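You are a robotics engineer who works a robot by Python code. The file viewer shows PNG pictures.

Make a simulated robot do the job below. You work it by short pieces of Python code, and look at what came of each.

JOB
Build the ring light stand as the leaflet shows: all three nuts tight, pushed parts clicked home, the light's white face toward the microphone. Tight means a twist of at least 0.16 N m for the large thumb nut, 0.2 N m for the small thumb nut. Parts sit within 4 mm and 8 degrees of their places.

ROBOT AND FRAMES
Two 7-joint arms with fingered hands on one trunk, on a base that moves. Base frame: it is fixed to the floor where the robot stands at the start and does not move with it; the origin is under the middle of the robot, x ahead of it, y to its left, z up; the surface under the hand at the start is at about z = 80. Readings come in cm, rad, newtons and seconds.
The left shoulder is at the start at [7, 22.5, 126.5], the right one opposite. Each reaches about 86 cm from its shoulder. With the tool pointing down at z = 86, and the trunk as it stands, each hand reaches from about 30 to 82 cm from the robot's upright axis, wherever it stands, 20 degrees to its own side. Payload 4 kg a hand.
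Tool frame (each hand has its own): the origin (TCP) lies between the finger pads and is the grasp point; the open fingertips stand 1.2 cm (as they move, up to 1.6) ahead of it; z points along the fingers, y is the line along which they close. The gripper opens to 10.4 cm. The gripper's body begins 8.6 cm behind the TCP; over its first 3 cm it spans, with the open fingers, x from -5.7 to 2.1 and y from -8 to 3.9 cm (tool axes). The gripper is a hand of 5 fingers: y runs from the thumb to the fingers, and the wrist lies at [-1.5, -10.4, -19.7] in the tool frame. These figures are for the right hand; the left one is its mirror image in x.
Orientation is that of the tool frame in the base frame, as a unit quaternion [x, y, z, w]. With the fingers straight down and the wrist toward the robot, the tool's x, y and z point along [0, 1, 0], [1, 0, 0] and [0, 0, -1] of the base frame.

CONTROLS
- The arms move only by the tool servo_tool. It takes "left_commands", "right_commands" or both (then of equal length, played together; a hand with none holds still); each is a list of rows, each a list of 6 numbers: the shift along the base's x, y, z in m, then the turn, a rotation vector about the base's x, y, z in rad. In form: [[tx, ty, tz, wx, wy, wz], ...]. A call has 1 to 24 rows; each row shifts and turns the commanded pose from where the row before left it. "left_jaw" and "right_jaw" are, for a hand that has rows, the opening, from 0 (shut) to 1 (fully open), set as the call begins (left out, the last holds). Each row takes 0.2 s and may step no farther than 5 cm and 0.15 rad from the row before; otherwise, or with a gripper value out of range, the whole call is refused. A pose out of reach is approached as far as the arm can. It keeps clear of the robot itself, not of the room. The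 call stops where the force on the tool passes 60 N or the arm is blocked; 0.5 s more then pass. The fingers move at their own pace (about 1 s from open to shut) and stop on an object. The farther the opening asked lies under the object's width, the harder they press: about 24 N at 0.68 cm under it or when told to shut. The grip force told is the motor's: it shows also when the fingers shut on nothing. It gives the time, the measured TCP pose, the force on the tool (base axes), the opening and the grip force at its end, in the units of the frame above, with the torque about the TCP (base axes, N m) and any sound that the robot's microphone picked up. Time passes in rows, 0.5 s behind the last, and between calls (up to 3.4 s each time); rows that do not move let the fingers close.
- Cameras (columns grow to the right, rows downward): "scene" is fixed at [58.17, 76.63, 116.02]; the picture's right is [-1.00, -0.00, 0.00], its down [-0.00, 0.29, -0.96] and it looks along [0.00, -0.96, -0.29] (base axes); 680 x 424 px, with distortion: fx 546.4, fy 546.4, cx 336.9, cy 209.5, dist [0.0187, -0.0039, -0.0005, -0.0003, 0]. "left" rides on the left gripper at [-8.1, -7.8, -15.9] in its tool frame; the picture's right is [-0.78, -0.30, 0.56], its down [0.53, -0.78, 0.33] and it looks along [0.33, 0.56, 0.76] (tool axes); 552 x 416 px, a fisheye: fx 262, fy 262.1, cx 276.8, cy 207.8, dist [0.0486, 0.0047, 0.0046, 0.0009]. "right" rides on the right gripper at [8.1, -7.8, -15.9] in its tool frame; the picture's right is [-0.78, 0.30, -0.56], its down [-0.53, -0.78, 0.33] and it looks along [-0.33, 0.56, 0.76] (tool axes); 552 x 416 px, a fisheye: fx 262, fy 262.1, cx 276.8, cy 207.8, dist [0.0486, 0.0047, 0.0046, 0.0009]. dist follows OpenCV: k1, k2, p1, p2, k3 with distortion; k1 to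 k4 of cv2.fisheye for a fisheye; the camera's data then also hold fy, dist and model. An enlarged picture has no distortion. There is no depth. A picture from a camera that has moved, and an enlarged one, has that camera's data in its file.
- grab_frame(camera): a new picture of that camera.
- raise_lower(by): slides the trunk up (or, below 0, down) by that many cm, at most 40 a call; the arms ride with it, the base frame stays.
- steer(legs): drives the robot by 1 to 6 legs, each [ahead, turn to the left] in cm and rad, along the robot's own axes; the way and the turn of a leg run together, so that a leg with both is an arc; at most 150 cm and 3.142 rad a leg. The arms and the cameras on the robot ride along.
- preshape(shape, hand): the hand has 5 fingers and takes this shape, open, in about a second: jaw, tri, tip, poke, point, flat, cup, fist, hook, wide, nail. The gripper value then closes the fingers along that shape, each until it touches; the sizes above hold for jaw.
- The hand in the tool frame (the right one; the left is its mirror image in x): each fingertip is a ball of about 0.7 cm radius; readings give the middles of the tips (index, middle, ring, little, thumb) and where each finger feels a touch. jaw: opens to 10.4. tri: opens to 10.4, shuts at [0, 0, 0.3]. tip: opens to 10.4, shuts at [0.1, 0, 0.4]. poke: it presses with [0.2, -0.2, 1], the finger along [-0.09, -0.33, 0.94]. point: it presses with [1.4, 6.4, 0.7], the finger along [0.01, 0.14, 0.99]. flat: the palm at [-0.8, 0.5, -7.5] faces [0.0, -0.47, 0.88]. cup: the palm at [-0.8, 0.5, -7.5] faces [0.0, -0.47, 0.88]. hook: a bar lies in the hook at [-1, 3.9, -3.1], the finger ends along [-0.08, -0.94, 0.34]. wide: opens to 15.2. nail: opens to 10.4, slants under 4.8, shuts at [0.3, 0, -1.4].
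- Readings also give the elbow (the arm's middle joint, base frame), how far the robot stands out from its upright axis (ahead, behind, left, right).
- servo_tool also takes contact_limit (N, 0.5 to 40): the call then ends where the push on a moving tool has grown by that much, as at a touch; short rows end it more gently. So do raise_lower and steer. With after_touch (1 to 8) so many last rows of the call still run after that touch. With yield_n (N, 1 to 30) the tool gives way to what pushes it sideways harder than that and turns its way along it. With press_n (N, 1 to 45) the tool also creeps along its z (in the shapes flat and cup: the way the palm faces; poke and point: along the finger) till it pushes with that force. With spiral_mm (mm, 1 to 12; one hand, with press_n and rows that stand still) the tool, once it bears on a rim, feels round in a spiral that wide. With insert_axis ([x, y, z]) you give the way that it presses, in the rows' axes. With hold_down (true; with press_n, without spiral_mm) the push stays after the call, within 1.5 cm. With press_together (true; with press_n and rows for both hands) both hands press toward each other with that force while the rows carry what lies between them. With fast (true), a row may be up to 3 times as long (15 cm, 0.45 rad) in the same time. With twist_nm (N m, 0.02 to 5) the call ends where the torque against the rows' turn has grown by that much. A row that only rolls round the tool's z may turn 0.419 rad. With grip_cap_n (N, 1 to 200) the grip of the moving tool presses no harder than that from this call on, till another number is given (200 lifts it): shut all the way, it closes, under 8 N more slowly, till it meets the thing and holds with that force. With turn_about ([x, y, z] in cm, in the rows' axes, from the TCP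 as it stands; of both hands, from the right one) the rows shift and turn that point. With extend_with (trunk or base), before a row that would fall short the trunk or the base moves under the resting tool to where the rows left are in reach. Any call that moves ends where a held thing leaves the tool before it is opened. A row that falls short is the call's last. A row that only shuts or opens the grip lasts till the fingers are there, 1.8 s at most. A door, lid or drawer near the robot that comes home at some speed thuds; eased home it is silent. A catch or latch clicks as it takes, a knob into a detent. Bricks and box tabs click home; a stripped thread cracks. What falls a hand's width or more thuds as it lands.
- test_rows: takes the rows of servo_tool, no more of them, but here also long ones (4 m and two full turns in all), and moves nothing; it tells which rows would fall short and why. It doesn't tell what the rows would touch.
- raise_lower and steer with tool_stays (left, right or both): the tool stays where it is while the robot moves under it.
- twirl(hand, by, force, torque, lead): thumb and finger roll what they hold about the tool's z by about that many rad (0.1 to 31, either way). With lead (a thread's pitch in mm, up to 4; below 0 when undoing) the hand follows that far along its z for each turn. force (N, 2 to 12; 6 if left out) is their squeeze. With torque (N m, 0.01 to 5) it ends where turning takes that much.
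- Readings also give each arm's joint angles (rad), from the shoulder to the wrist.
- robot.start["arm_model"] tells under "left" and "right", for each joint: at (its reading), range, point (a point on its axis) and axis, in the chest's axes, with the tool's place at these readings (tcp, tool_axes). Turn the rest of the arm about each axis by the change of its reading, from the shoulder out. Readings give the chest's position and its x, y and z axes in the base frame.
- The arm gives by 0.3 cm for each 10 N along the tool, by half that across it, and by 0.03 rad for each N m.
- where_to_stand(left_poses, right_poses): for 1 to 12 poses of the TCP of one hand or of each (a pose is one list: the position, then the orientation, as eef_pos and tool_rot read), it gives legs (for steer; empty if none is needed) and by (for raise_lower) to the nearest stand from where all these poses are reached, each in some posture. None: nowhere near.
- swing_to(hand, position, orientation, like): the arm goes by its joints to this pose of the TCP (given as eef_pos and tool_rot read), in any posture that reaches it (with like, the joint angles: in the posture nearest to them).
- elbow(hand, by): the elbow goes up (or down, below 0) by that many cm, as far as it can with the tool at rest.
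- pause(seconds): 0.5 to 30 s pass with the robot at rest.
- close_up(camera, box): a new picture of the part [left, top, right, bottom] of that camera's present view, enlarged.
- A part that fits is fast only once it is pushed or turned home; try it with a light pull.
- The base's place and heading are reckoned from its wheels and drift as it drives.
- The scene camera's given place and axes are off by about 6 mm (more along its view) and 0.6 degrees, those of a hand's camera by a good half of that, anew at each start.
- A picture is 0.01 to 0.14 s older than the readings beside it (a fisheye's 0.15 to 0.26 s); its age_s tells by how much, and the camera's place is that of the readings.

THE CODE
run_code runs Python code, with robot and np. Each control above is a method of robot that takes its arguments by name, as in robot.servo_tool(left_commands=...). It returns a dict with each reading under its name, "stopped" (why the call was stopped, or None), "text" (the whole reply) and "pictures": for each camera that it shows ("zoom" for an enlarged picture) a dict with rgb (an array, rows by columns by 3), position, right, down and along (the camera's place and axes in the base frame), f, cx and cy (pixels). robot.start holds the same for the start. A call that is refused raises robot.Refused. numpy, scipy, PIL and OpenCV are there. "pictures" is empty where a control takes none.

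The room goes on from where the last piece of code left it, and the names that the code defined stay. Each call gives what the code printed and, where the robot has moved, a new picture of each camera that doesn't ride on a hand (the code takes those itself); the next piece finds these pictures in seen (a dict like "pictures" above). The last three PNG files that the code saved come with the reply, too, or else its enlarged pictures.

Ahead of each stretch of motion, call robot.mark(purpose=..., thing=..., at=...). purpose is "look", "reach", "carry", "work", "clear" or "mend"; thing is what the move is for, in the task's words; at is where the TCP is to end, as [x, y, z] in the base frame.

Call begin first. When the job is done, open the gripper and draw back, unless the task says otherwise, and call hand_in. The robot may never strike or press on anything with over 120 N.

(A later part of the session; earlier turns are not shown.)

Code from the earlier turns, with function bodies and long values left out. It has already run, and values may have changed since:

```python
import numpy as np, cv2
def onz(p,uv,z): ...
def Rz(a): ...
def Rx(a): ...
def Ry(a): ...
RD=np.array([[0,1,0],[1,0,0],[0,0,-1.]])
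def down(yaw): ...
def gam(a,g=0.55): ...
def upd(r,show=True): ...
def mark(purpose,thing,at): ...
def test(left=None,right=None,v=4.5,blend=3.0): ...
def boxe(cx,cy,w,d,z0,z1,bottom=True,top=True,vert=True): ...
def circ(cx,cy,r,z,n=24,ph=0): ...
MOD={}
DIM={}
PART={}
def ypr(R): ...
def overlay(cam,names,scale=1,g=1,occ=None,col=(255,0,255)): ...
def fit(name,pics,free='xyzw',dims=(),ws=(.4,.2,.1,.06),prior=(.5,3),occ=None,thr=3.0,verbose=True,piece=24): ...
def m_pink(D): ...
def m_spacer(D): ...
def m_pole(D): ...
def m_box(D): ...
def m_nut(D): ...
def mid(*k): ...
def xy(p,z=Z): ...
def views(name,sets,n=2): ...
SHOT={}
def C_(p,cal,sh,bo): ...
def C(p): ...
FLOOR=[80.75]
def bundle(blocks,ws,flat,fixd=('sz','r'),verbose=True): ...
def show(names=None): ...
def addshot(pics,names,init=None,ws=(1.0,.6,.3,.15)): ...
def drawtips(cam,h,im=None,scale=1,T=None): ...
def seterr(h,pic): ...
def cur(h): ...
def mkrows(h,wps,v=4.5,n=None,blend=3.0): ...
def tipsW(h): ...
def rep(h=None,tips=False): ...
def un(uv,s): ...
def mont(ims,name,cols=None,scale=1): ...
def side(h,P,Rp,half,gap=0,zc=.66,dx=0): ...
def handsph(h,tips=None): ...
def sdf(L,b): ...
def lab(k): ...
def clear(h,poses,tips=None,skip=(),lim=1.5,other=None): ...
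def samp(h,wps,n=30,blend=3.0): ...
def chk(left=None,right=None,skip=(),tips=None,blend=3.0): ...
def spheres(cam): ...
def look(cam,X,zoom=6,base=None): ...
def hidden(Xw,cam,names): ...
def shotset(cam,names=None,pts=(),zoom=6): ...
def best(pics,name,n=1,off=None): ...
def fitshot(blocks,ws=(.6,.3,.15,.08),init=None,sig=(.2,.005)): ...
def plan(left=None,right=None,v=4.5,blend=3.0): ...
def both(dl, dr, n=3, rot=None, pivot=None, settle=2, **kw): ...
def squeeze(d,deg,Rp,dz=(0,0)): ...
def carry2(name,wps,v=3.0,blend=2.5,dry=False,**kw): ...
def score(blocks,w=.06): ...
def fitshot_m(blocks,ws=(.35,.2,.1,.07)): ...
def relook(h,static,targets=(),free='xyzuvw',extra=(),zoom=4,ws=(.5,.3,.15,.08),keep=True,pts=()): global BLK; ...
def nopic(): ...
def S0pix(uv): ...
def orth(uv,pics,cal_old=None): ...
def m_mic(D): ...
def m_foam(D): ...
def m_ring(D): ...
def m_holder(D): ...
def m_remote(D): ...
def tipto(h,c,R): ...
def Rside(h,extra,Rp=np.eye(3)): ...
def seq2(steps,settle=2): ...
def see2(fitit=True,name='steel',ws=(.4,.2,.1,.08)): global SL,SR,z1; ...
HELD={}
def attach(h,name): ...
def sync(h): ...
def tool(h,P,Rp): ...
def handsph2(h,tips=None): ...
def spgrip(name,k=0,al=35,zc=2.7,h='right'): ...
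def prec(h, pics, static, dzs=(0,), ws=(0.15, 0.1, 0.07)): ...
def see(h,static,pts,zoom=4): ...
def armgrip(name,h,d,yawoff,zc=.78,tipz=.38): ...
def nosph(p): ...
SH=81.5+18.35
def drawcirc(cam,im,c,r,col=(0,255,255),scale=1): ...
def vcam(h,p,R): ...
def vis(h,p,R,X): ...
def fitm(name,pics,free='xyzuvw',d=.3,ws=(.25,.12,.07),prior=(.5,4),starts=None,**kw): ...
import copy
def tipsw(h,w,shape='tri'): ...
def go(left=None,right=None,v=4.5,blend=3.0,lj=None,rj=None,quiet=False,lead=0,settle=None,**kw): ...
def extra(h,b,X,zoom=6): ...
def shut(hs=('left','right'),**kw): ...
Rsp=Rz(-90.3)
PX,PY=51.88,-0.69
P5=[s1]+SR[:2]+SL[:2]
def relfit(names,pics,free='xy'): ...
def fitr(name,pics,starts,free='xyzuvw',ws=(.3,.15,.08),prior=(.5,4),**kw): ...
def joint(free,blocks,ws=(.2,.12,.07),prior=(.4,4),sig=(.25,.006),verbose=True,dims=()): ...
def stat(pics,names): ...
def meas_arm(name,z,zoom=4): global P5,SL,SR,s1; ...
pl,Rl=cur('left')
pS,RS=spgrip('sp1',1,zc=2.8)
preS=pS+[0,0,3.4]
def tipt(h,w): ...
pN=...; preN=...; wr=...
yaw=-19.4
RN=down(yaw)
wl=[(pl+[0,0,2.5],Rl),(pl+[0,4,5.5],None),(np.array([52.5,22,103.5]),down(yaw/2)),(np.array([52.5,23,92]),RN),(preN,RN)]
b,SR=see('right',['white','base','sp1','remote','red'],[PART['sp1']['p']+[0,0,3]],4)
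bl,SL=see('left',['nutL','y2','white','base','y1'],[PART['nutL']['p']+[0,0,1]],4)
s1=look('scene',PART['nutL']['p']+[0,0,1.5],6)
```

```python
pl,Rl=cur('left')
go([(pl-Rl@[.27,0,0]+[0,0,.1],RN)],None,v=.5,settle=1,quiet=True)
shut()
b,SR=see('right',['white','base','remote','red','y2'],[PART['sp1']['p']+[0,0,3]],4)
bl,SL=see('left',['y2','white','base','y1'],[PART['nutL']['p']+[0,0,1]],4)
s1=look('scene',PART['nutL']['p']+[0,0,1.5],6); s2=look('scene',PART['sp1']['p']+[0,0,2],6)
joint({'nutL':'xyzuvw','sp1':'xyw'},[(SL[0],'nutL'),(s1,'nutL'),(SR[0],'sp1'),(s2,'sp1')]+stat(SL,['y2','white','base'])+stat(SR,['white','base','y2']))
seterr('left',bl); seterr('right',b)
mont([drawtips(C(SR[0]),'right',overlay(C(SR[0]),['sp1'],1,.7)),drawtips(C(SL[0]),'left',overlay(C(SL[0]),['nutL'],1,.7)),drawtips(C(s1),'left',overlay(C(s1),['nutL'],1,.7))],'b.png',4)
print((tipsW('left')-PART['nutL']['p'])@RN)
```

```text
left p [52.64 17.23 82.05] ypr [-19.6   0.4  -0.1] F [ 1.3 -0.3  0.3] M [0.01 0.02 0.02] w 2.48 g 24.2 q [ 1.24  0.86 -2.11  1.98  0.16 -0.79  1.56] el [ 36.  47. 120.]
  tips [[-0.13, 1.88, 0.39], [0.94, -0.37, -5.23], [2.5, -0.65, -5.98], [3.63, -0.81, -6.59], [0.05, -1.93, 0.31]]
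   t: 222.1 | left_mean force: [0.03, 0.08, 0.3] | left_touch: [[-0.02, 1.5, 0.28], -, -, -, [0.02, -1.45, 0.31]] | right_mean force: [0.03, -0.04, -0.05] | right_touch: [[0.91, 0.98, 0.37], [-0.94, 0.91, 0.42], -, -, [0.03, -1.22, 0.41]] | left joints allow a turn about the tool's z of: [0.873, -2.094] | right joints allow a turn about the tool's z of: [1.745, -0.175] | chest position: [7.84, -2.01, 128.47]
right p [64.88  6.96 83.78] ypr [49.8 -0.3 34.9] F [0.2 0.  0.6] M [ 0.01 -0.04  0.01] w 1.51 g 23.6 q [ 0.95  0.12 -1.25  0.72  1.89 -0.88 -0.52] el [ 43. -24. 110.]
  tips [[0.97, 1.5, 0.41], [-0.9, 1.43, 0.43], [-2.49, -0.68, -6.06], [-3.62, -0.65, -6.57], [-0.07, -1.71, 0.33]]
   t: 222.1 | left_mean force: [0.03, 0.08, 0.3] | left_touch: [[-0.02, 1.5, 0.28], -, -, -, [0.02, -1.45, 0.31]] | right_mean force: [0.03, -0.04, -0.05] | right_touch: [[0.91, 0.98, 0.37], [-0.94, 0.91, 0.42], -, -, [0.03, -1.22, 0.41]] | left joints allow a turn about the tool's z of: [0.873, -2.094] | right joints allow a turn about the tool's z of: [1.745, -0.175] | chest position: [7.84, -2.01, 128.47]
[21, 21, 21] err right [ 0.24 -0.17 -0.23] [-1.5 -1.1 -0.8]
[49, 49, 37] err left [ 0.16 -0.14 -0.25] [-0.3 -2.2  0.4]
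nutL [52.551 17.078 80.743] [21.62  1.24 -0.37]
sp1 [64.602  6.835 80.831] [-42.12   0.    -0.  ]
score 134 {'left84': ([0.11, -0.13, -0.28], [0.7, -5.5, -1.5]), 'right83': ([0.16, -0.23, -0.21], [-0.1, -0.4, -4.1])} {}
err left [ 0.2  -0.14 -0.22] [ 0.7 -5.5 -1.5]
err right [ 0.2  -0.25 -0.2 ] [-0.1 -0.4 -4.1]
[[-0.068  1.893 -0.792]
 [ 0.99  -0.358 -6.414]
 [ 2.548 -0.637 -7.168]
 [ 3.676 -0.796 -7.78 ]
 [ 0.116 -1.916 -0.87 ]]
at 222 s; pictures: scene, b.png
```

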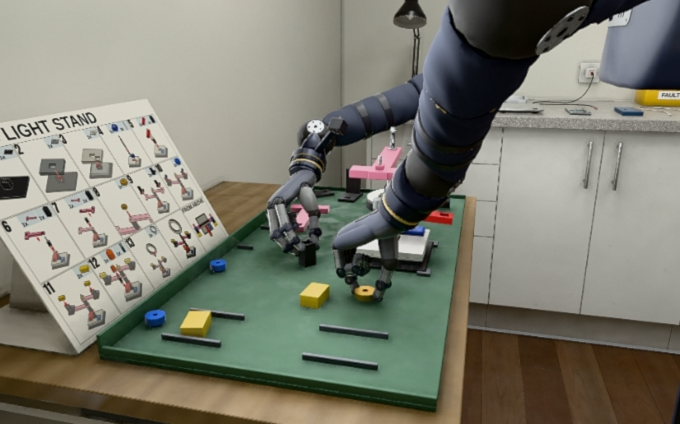

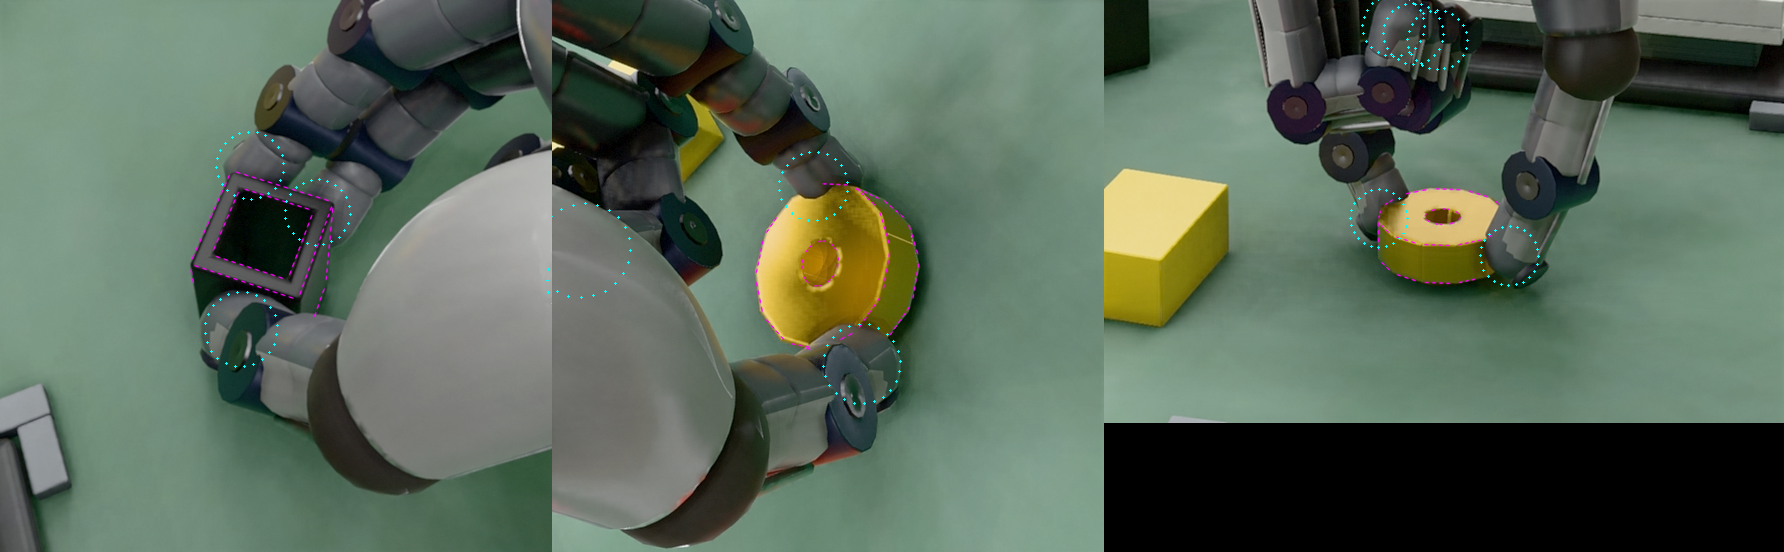

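```python
PART['nutL']['p'][2]=FLOOR[0]; PART['nutL']['R']=Rz(21.6)
attach('left','nutL'); attach('right','sp1')
pT,RT=tool('right',[PX,PY,104.0],Rz(-90.3)); print(pT,ypr(RT@RD.T))
pr,Rr=cur('right'); pl,Rl=cur('left')
wr=[(pr+[0,0,4],Rr),(np.array([59.5,-2.5,106.5]),Rz(20)@Rx(35)@RD),(pT+[0,0,.6],RT),(pT,RT)]
pW=np.array([55,17,107.]); RWt=down(-10)
wl=[(pl+[0,0,3],Rl),(np.array([53,22.5,92]),Rl),(np.array([54,22,104]),None),(pW,RWt)]
chk(wl,wr); test(wl,wr)
vis('left',pW,RWt,[[PX,PY,107],[PX,PY,103],[PX,PY,100],[PX,PY,90]])
```

```text
[ 52.12   -0.837 106.944] [ 1.421 -0.359 34.952]
clear left {'floor': (0.0, 'index8', 0)}
clear right {'pole': (0.69, 'held', 29), 'floor': (0.0, 'held', 0)}
13 rows: every row is in reach
left fingertips at the last pose, as now bent (base frame): [[58.9, 3.1, 107.0], [57.2, 5.0, 112.4], [57.6, 6.5, 113.2], [57.9, 7.6, 113.8], [55.5, 4.8, 107.0]]
right fingertips at the last pose, as now bent (base frame): [[51.9, -12.1, 107.5], [51.6, -13.5, 106.4], [48.5, -18.0, 110.8], [48.3, -19.2, 110.6], [48.7, -12.2, 107.0]]
[ 55.  17. 107.] [ 45.8  10.2 121.9] [[492.0, 107.0], [487.0, 141.0], [484.0, 161.0], [474.0, 202.0]] [False False False False]
at 222 s; pictures: scene
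```

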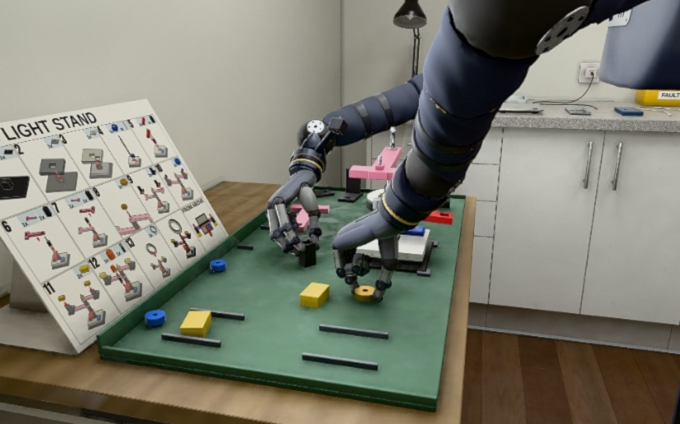

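```python
mark('carry','spacer',[PX+.26,PY-.15,97.5])
go(wl,wr)
sync('left'); sync('right')
def meas(name,pts,stR=('white','remote','red','pinkL'),stL=('white','remote','red','pinkL'),hands=('right','left'),zoom=4,extraN=('pole',),sp=None,init=None):
    global SR,SL,P5,s1,bR,bL
    P5=[]; BL=[]
    s1=look('scene',pts[0] if sp is None else sp,6); P5=[s1]
    for h in hands:
        st_=stR if h=='right' else stL
        b,S=shotset(h,list(st_),pts=pts,zoom=zoom)
        for p in S: p['occ']=list(PART)
        if init and h in init: SHOT[b['shot']]=init[h].copy()
        else: prec(h,S,list(st_))
        if h=='right': SR,bR=S,b
        else: SL,bL=S,b
        P5+=S[:len(pts)]; BL+=stat(S,st_)
        if h in HELD and HELD[h][0]!=name: sync(h)
    return BL+[(p,n) for p in P5 for n in [name]+list(extraN)]
def shw(names,ps=None,g=.7,cols=3): mont([overlay(C(p),names,1,g) for p in (ps or P5)],'b.png',cols)
s1=look('scene',[PX,8,99],6); fit('pinkL',[s1],'zuvw',ws=(.3,.15,.08))
BL=meas('sp1',[[PX,PY,105.5]]); sync('right')
joint({'sp1':'xyzuvw','pinkL':'zuvw'},BL+[(s1,'pinkL')],ws=(.3,.2,.12,.07))
shw(['sp1','pole','pinkL'])
```

```text
left p [ 54.95  16.98 106.95] ypr [-10.1  -0.4  -0.1] F [ 0.2 -0.1 -0.9] M [ 0.   -0.02  0.  ] w 2.36 g 24.6 q [ 1.86  0.97 -1.96  2.3   0.95 -1.12  1.33] el [ 34.  49. 134.]
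right p [ 52.29  -0.92 107.22] ypr [ 1.  -0.1 35.1] F [-0.5 -0.7  0.2] M [-0.04 -0.02 -0.01] w 1.49 g 23.7 q [ 1.17  0.78 -1.38  2.34  0.63 -1.14  1.82] el [ 38. -44. 119.]
   t: 225.3 | left_mean force: [-0.08, -0.37, -0.68] | left_touch: [[0.0, 1.61, 0.4], -, -, -, [-0.07, -1.43, 0.17]] | right_mean force: [0.24, 0.17, 0.44] | right_touch: [[0.93, 0.97, 0.38], [-0.88, 1.03, 0.4], -, -, [0.04, -1.16, 0.29]] | left joints allow a turn about the tool's z of: [4.014, -1.745] | right joints allow a turn about the tool's z of: [1.571, -6.283] | chest position: [7.93, -1.92, 128.62]
pinkL [51.88  -0.69  98.552] ypr [90.68  3.23 -0.9 ] {} n [89] med [0.39] sd [0.01  0.001 0.002 0.   ]
[95, 95, 95] err right [ 0.23 -0.1  -0.08] [-4.8  0.6 -1.8]
[96, 95, 82, 81] err left [ 0.12 -0.02  0.01] [-0.7 -1.   0.2]
sp1 [ 51.908  -0.436 104.272] [-89.63   3.67  -0.46]
pinkL [51.88  -0.69  98.568] [90.47  3.52 -0.57]
score 326 {'left86': ([-0.19, -0.01, -0.16], [-0.2, -8.4, -1.0]), 'right85': ([-0.03, -0.11, -0.1], [-1.8, -1.2, -2.9])} {}
at 225 s; pictures: scene, b.png
```

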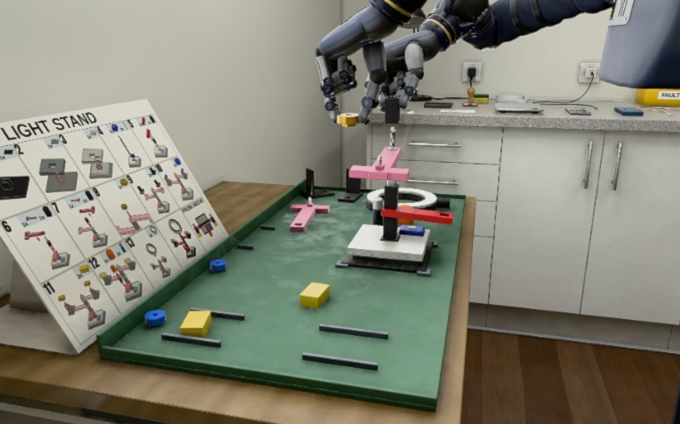

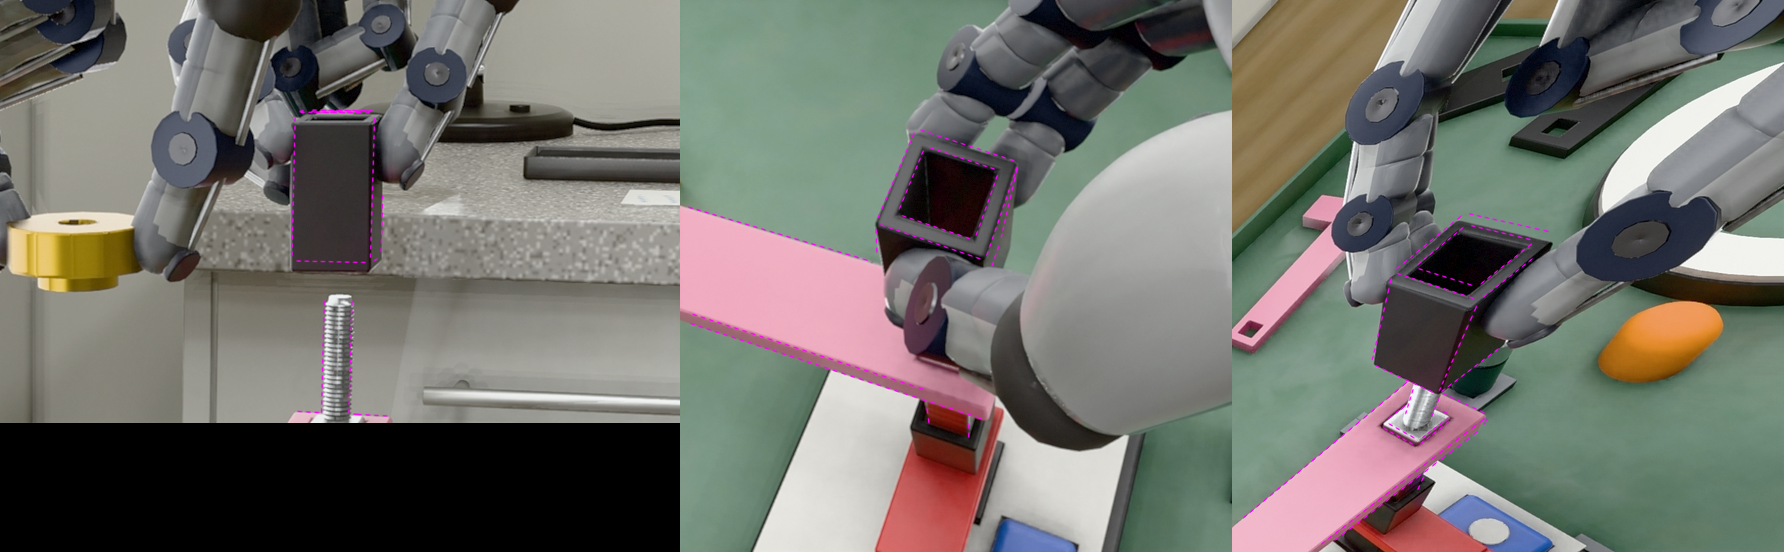

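```python
def jointm(name,free,BL,starts,**kw):
    S0={s:SHOT[s].copy() for s in {p['shot'] for p,n in BL if p['cam']!='scene'}}; res=[]
    for p0,R0 in starts:
        for s in S0: SHOT[s]=S0[s].copy()
        PART[name]['p'],PART[name]['R']=np.array(p0,float),R0.copy()
        sc=joint({name:free},BL,verbose=False,**kw); res.append((sc,PART[name]['p'].copy(),PART[name]['R'].copy(),{s:SHOT[s].copy() for s in S0}))
    res.sort(key=lambda r:-r[0]); PART[name]['p'],PART[name]['R']=res[0][1:3]; SHOT.update(res[0][3])
    for r in res: print(round(r[0]),r[1].round(2),ypr(r[2]).round(1))
    print({s:(SHOT[s][:3].round(2).tolist(),(SHOT[s][3:]*1000).round(1).tolist()) for s in S0})
jointm('sp1','xyzuvw',BL+[(s1,'pinkL')],[([51.92,y,104.05],Rz(-90)@Ry(p)) for y in (-.5,-.7) for p in (0,2.5)],ws=(.2,.12,.07))
shw(['sp1','pole','pinkL'])
```

```text
348 [ 51.93  -0.66 104.06] [-89.4   0.1  -1.1]
348 [ 51.93  -0.66 104.06] [-89.3   0.   -1.1]
347 [ 51.93  -0.66 104.08] [-90.5  -0.7  -0.9]
340 [ 51.93  -0.64 103.99] [-89.2   3.6  -1.5]
{'left86': ([-0.23, -0.05, -0.07], [1.5, -9.5, -2.1]), 'right85': ([-0.07, -0.09, -0.1], [-2.2, -2.2, -3.8])}
at 225 s; pictures: b.png
```

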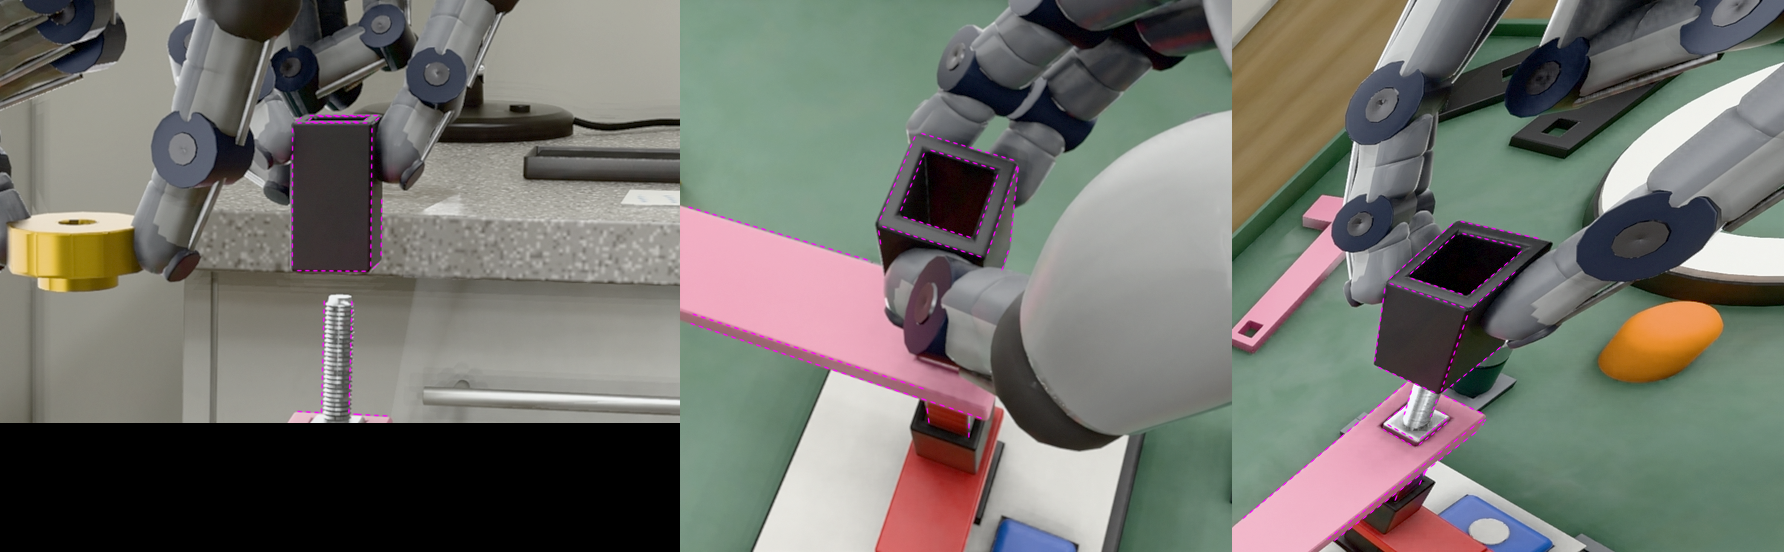

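```python
attach('right','sp1')
p1,R1=tool('right',[PX,PY,103.6],Rsp); p2,R2=tool('right',[PX,PY,SH+.4],Rsp)
go(None,[(p1,R1),(p2,R2)],v=.9,blend=.3,contact_limit=4)
sync('right'); show(['sp1']); q=PART['sp1']['p'].copy()
BL=meas('sp1',[[PX,PY,102]],init={'left':SHOT[bL['shot']],'right':SHOT[bR['shot']]},extraN=('pole','pinkL'))
jointm('sp1','xyzuvw',BL,[(q+[0,y,0],Rz(-90.3)) for y in (-.15,0,.15)],ws=(.25,.12,.07))
shw(['sp1','pole','pinkL'])
```

```text
right p [ 52.13  -0.85 103.3 ] ypr [ 0.4 -1.3 34.7] F [ 0.2 -0.1 -0.2] M [0.01 0.02 0.  ] w 1.4 g 23.8 q [ 1.06  0.78 -1.42  2.32  0.45 -1.1   1.84] el [ 37. -44. 117.]
   t: 228.0 | left_mean force: [0.08, 0.22, -0.7] | left_touch: [[0.0, 1.64, 0.46], -, -, -, [-0.01, -1.43, 0.2]] | right_mean force: [0.39, -0.04, -0.25] | right_touch: [[0.83, 1.02, 0.28], [-0.7, 1.03, 0.41], -, -, [0.1, -1.23, 0.28]] | right joints allow a turn about the tool's z of: [1.571, -6.109] | chest position: [7.93, -1.93, 128.62]
sp1 [ 51.82  -0.74 100.01] [-90.2  -0.1   0.2]
408 [ 51.81  -0.75 100.22] [-89.4   0.9  -0.4]
403 [ 51.81  -0.66 100.13] [-89.    2.2  -0.9]
399 [ 51.75  -0.55 100.12] [-89.7   0.4  -1.6]
{'right87': ([0.07, -0.12, -0.17], [-5.4, -0.0, -2.1]), 'left88': ([-0.12, -0.12, 0.13], [4.4, -3.5, -2.5])}
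at 228 s; pictures: scene, b.png
```

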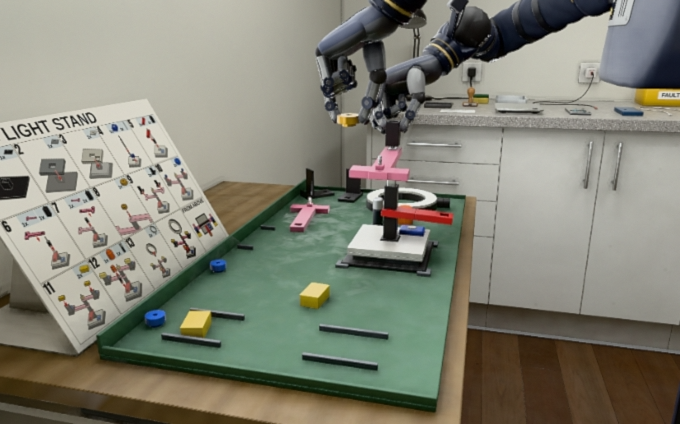

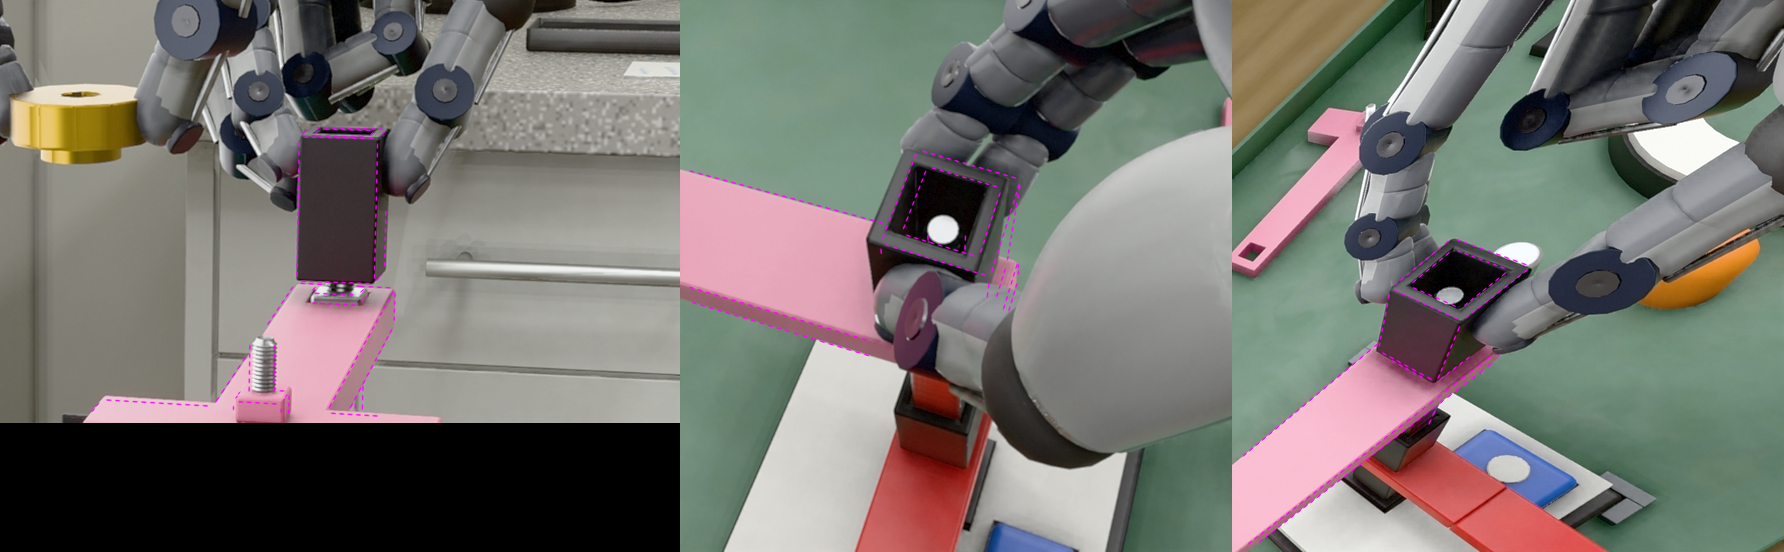

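```python
def m_pole(D): return (boxe(0,0,D['a'],D['a'],0,D['t'])+circ(0,0,D['rt'],D['sz'],12),[(0,0,D['a'],D['a'],0,D['t']),('c',0,0,D['r'],0,D['sz']-.12)],[],[(0,0,D['r'],D['t'],D['sz']-.2)])
MOD['pole']=m_pole; DIM['pole']['rt']=.3; DIM['pole']['sz']=103.38-81.5
res=[]
for dy in (-.45,-.3,-.15):
    SHOT[bR['shot']]=np.array([.07,dy,-.17,-.003,0,-.002]); PART['sp1']['p']=np.array([51.81,-.72,100.2]); PART['sp1']['R']=Rz(-89.8)
    sc=joint({'sp1':'xyzuvw'},BL,ws=(.2,.12,.07)); res.append((sc,copy.deepcopy(PART['sp1']),SHOT[bR['shot']].copy(),SHOT[bL['shot']].copy()))
res.sort(key=lambda r:-r[0]); _,PART['sp1'],SHOT[bR['shot']],SHOT[bL['shot']]=res[0]
print(onz(C(SR[0]),[943-680,229],103.38), PART['sp1']['p']+PART['sp1']['R']@[0,0,3.15])
shw(['sp1','pole','pinkL'])
```

```text
sp1 [ 51.78   -0.621 100.272] [-91.25   0.84  -0.52]
score 379 {'left88': ([-0.08, -0.06, 0.05], [2.2, -2.8, -3.4]), 'right87': ([-0.04, -0.31, -0.01], [-4.1, -3.1, -0.8])} {}
sp1 [ 51.774  -0.591 100.266] [-89.88   1.07  -0.63]
score 417 {'left88': ([-0.06, -0.04, 0.0], [1.8, -2.1, -3.4]), 'right87': ([0.06, -0.27, -0.15], [-1.5, -0.5, -0.9])} {}
sp1 [ 51.805  -0.682 100.232] [-89.     1.81  -0.45]
score 412 {'left88': ([-0.12, -0.13, 0.13], [4.5, -3.4, -2.5]), 'right87': ([0.08, -0.1, -0.17], [-5.8, -0.0, -2.1])} {}
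[ 51.783  -0.724 103.38 ] [ 51.809  -0.65  103.415]
at 228 s; pictures: b.png
```

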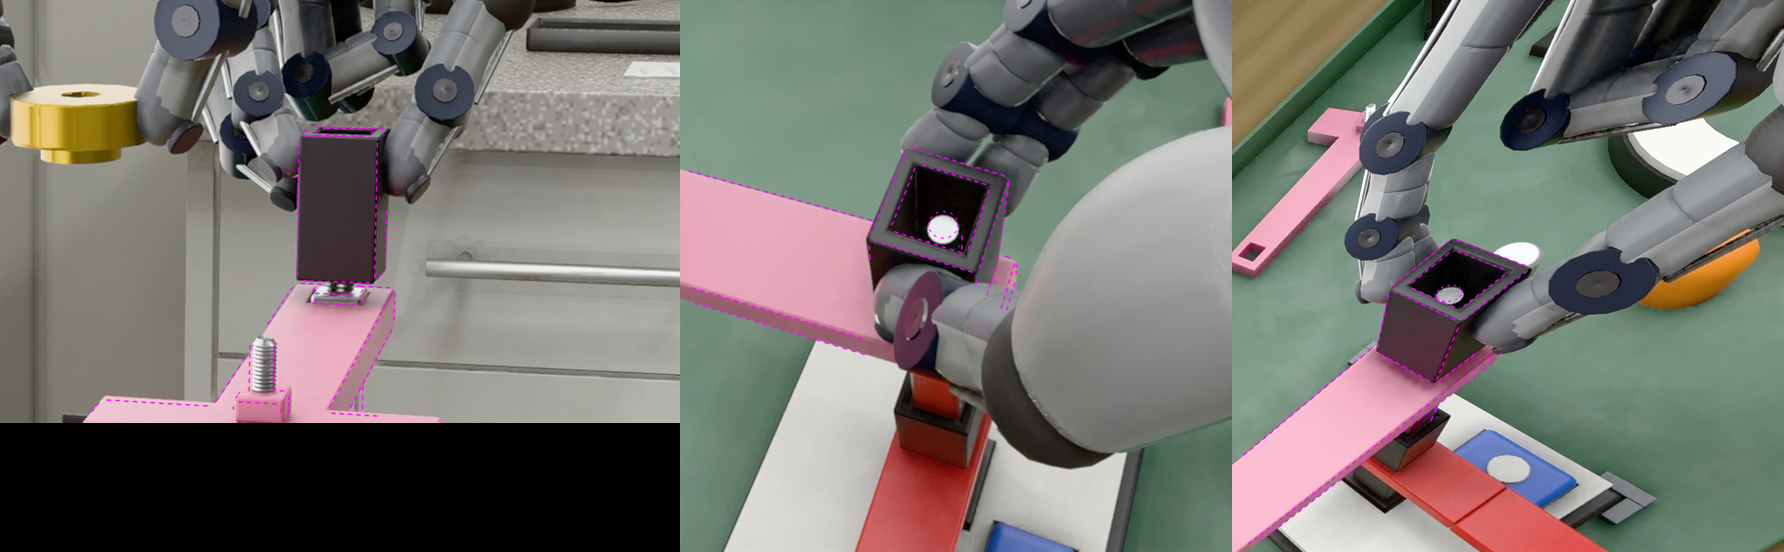

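```python
attach('right','sp1')
p1,R1=tool('right',[51.87,-.70,100.2],Rsp); p2,R2=tool('right',[51.87,-.70,98.4],Rsp)
mark('work','spacer and left pink arm',p2+[0,0,-3.9])
go(None,[(p1,R1),(p2,R2)],v=.45,blend=.05,contact_limit=8)
sync('right'); show(['sp1'])
s1=look('scene',[PX,PY,99.5],6); mont([s1],'b.png',scale=2)
```

```text
right p [ 52.17  -0.84 101.6 ] ypr [ 0.1 -1.9 33.4] F [0.3 2.4 2.4] M [ 0.03 -0.02  0.02] w 1.47 g 24.0 q [ 1.04  0.77 -1.46  2.3   0.39 -1.1   1.86] el [ 37. -44. 116.]
   t: 230.7 | left_mean force: [0.26, 0.35, -0.41] | left_touch: [[0.1, 1.6, 0.49], -, -, -, [0.03, -1.41, 0.14]] | right_mean force: [1.43, 1.57, 2.87] | right_touch: [[0.82, 1.17, 0.41], [-1.03, 1.03, 0.41], -, -, [0.09, -1.19, 0.34]] | right joints allow a turn about the tool's z of: [1.571, -6.109] | chest position: [7.93, -1.88, 128.59]
sp1 [51.84 -0.65 98.56] [-90.2  -0.2  -0.1]
at 231 s; pictures: scene, b.png
```

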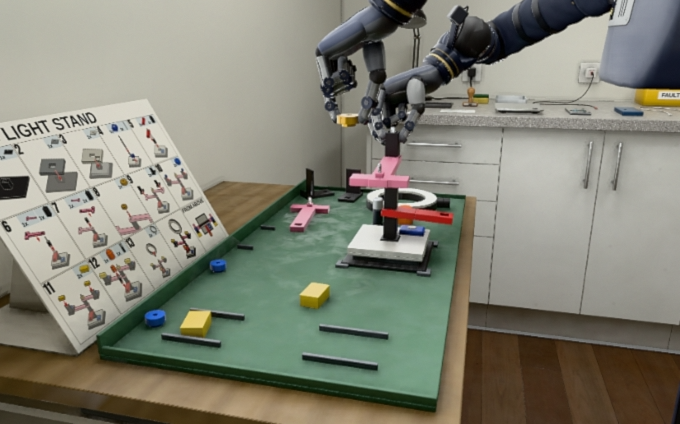

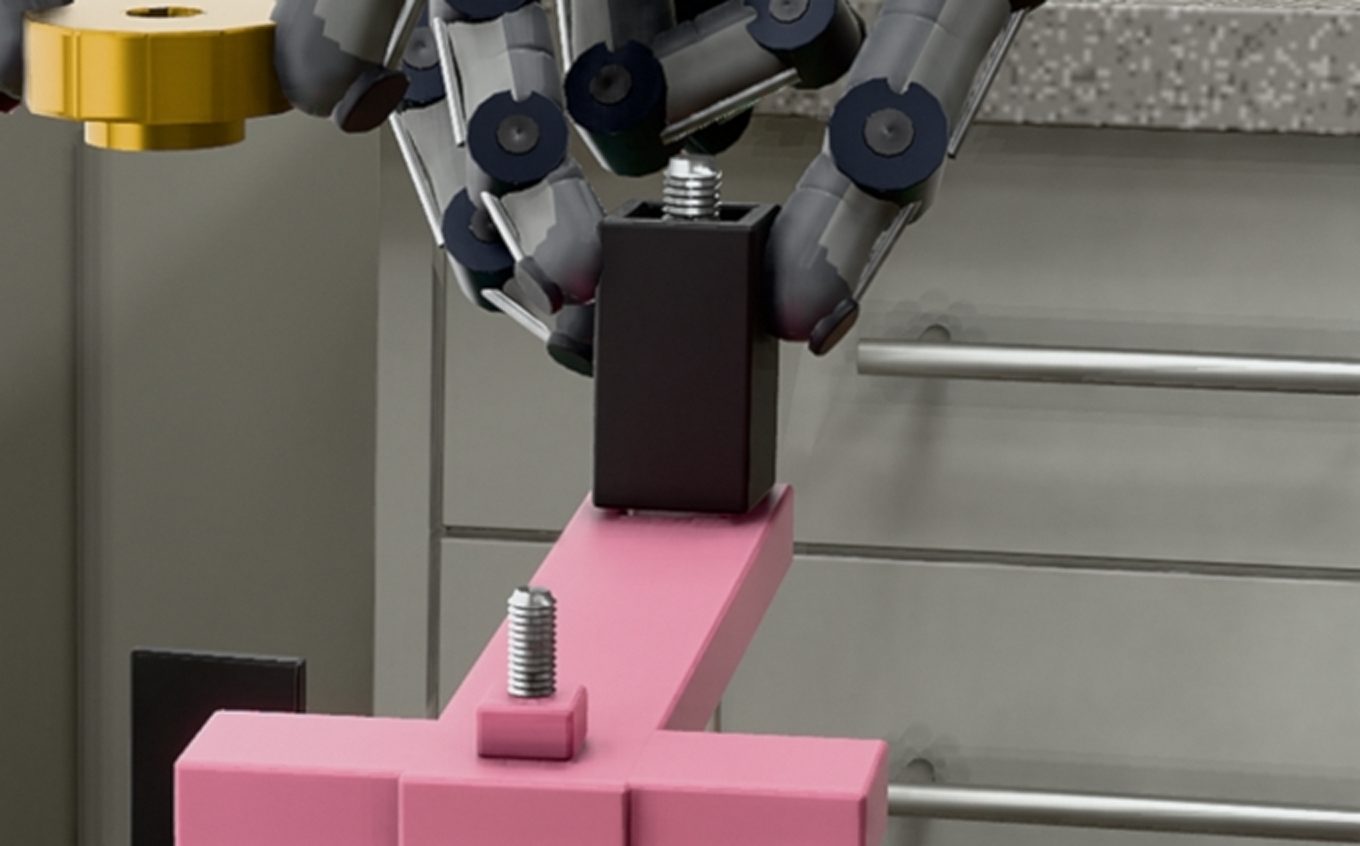

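```python
pr,Rr=cur('right'); dz=94.2-PART['sp1']['p'][2]
go(None,[(pr+[.03,.03,dz],Rr)],v=1.0,contact_limit=10)
sync('right'); show(['sp1'])
s1=look('scene',[PX,PY,96],6); s2=look('scene',[PX,PY+12,94.5],6)
PART['pinkL']['p']=np.array([PX,PY,93.35]); PART['pinkL']['R']=Rz(90); fit('pinkL',[s1,s2],'xzuvw',ws=(.3,.15,.08))
k=copy.deepcopy(PART['sp1']); PART['sp1']['p']=np.array([PX,PY,94.55]); fit('sp1',[s1],'xz',ws=(.3,.15,.08))
mont([overlay(C(s1),['sp1','pinkL','sp2','pole'],2,.7)],'b.png')
```

```text
right p [51.98 -0.87 97.7 ] ypr [ 0.  -2.4 33.8] F [0.4 2.3 7.9] M [ 0.02 -0.01  0.03] w 1.46 g 23.6 q [ 0.94  0.77 -1.48  2.24  0.27 -1.03  1.86] el [ 36. -43. 114.]
   t: 233.6 | left_mean force: [0.27, 0.11, -0.93] | left_touch: [[0.1, 1.57, 0.44], -, -, -, [0.0, -1.36, 0.14]] | right_mean force: [0.94, 1.41, 8.65] | right_touch: [[0.7, 1.07, 0.35], [-0.93, 1.01, 0.39], -, -, [0.0, -1.17, 0.34]] | right joints allow a turn about the tool's z of: [1.745, -5.934] | chest position: [7.87, -1.8, 128.53]
sp1 [51.68 -0.65 94.66] [-90.2   0.2   0.4]
pinkL [51.871 -0.69  93.471] ypr [90.69  0.15 -0.69] {} n [60, 87] med [0.49, 0.59] sd [0.009 0.014 0.001 0.002 0.001]
sp1 [51.81  -0.69  94.621] ypr [-90.24   0.19   0.39] {} n [26] med [0.6] sd [0.01  0.011]
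at 234 s; pictures: scene, b.png
```

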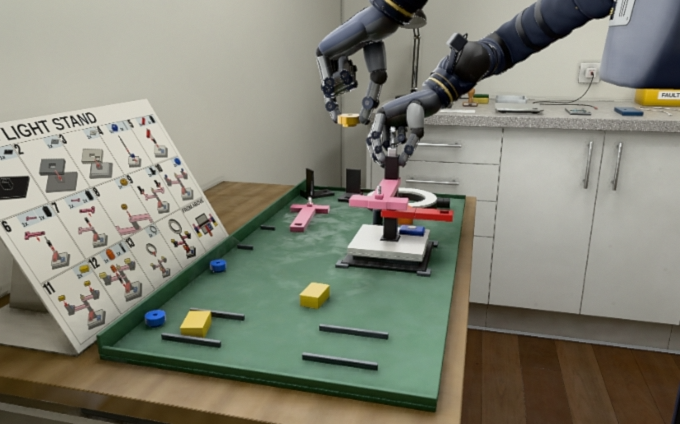

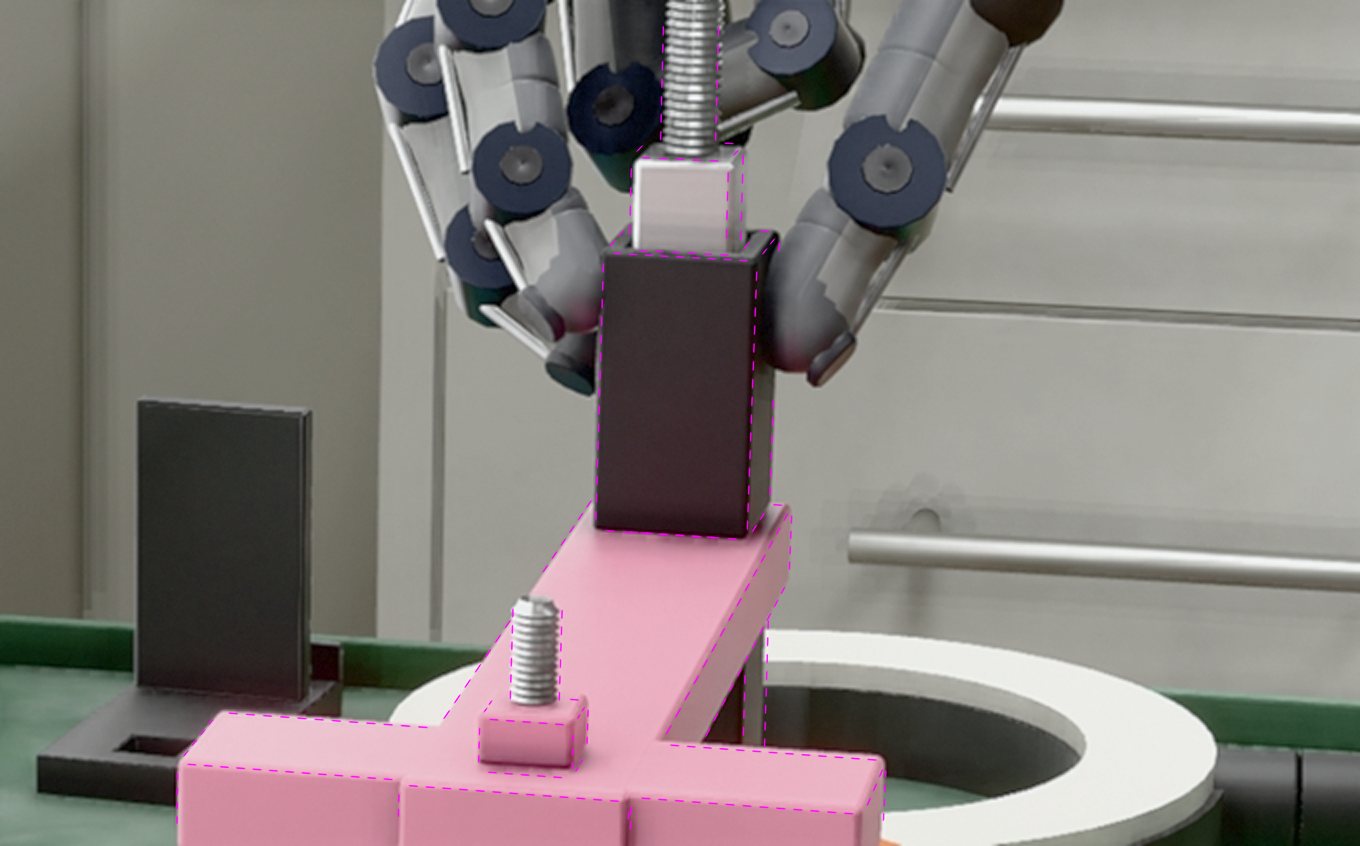

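```python
del HELD['right']; PART['sp1']['p'][:2]=[PX,PY]; PART['sp1']['R']=Rsp.copy()
pr,Rr=cur('right')
pP,RP=armgrip('pinkR','right',8.2,90); print(pP,ypr(RP@RD.T))
wr=[(pr+[0,-3.5,1.0],Rr),(pr+[7,-9,1],None),(pP+[0,0,4],RP)]
clear('right',samp('right',wr+[(pP,RP)],50),tipsw('right',4.6)); test(None,wr)
mark('reach','right pink arm',pP)
go(None,wr,rj=4.6/10.4,lead=2)
b,SR=see('right',['pinkR','white','mstand','base','ring'],[PART['pinkR']['p']+PART['pinkR']['R']@[d,0,1] for d in (2,9)],4)
mont([overlay(C(SR[0]),['pinkR'],1,.7),drawtips(C(SR[1]),'right',overlay(C(SR[1]),['pinkR'],1,.7)),overlay(C(b),list(PART),1,.8)],'b.png',3)
print(cur('right')[0]-pP)
```

```text
[ 72.592 -17.861  81.991] [6.37 0.   0.  ]
clear right {'pinkR': (0.84, 'index8', 49), 'sp1': (1.12, 'thumb8', 1), 'floor': (0.08, 'index8', 49)}
12 rows: every row is in reach
right fingertips at the last pose, as now bent (base frame): [[68.0, -33.5, 85.1], [67.7, -35.2, 85.1], [65.7, -36.6, 92.2], [65.4, -37.7, 92.6], [64.9, -33.9, 85.3]]
right p [ 72.72 -17.79  85.22] ypr [ 6.2  0.6 -0.4] F [ 0.  -0.2 -0.3] M [0.   0.04 0.01] w 4.66 g 0.0 q [ 1.2   0.6  -1.72  1.34  0.74 -0.74  1.07] el [ 41. -39. 118.]
   t: 239.2 | left_mean force: [-0.08, 0.22, -0.36] | left_touch: [[0.06, 1.6, 0.35], -, -, -, [0.01, -1.43, 0.18]] | right_mean force: [0.05, 0.07, 0.17] | right joints allow a turn about the tool's z of: [1.745, -0.349] | chest position: [7.98, -1.94, 128.58]
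[18, 18, 16, 14, 14] err right [ 0.13 -0.22  0.21] [-1.4 -0.4 -0.7]
[ 0.029 -0.053  3.516]
at 239 s; pictures: scene, b.png
```

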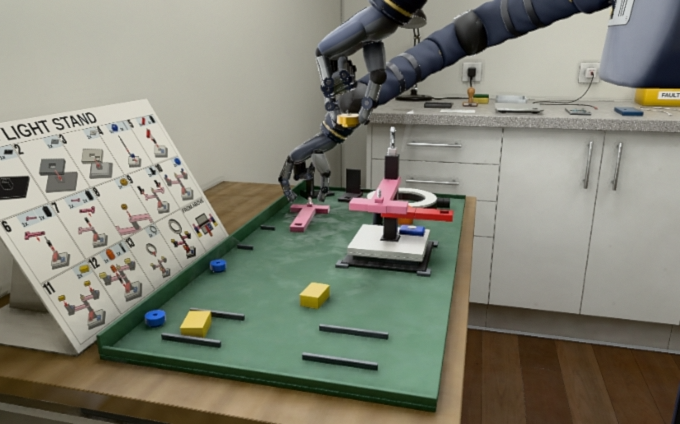

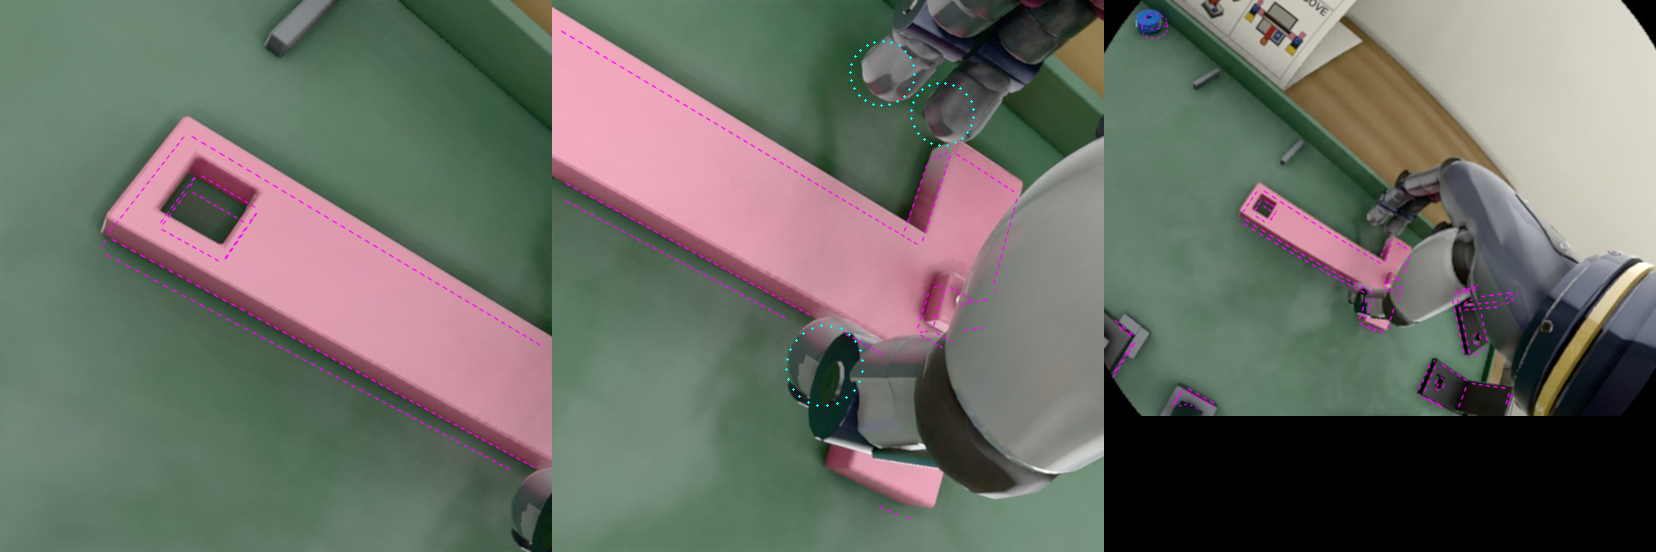

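```python
s1=look('scene',PART['pinkR']['p']+PART['pinkR']['R']@[5,0,1],6); pk0=copy.deepcopy(PART['pinkR'])
BL=[(SR[0],'pinkR'),(SR[1],'pinkR'),(s1,'pinkR')]+stat(SR,['mstand','base','white'])
res=[]
for i in [np.array([-.2,-.2,-.2,0,0,0]),np.array([-.35,-.2,0,0,0,0]),np.array([0,-.2,-.2,0,0,0])]:
    SHOT[b['shot']]=i.astype(float); PART['pinkR']=copy.deepcopy(pk0)
    sc=joint({'pinkR':'xyw'},BL,ws=(.5,.3,.15,.08),prior=(.2,1)); res.append((sc,copy.deepcopy(PART['pinkR']),SHOT[b['shot']].copy()))
res.sort(key=lambda r:-r[0]); _,PART['pinkR'],SHOT[b['shot']]=res[0]; seterr('right',b)
HP=[extra('right',b,PART['h1']['p']+[0,-2.5,2],3),extra('right',b,PART['h2']['p']+[2,2,1],3)]
NB=[extra('right',b,PART['nutB']['p']+[0,0,1],6)]
mont([overlay(C(SR[0]),['pinkR'],1,.7),drawtips(C(SR[1]),'right',overlay(C(SR[1]),['pinkR'],1,.7)),overlay(C(s1),['pinkR'],1,.8)]+[gam(p['rgb'],.5) for p in HP+NB],'b.png',3)
pP,RP=armgrip('pinkR','right',8.2,90); print(cur('right')[0]-pP)
```

```text
pinkR [71.693 -9.748 80.831] [-83.73  -0.     0.  ]
score 145 {'right89': ([0.02, -0.49, -0.09], [0.1, 4.0, -1.0])} {}
pinkR [71.693 -9.748 80.831] [-83.73  -0.     0.  ]
score 145 {'right89': ([0.02, -0.49, -0.09], [0.1, 4.0, -1.0])} {}
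pinkR [71.693 -9.748 80.831] [-83.73  -0.     0.  ]
score 145 {'right89': ([0.02, -0.49, -0.09], [0.1, 4.0, -1.0])} {}
err right [-0.06 -0.5  -0.12] [ 0.1  4.  -1. ]
[-0.15  -0.29   3.186]
at 239 s; pictures: b.png
```

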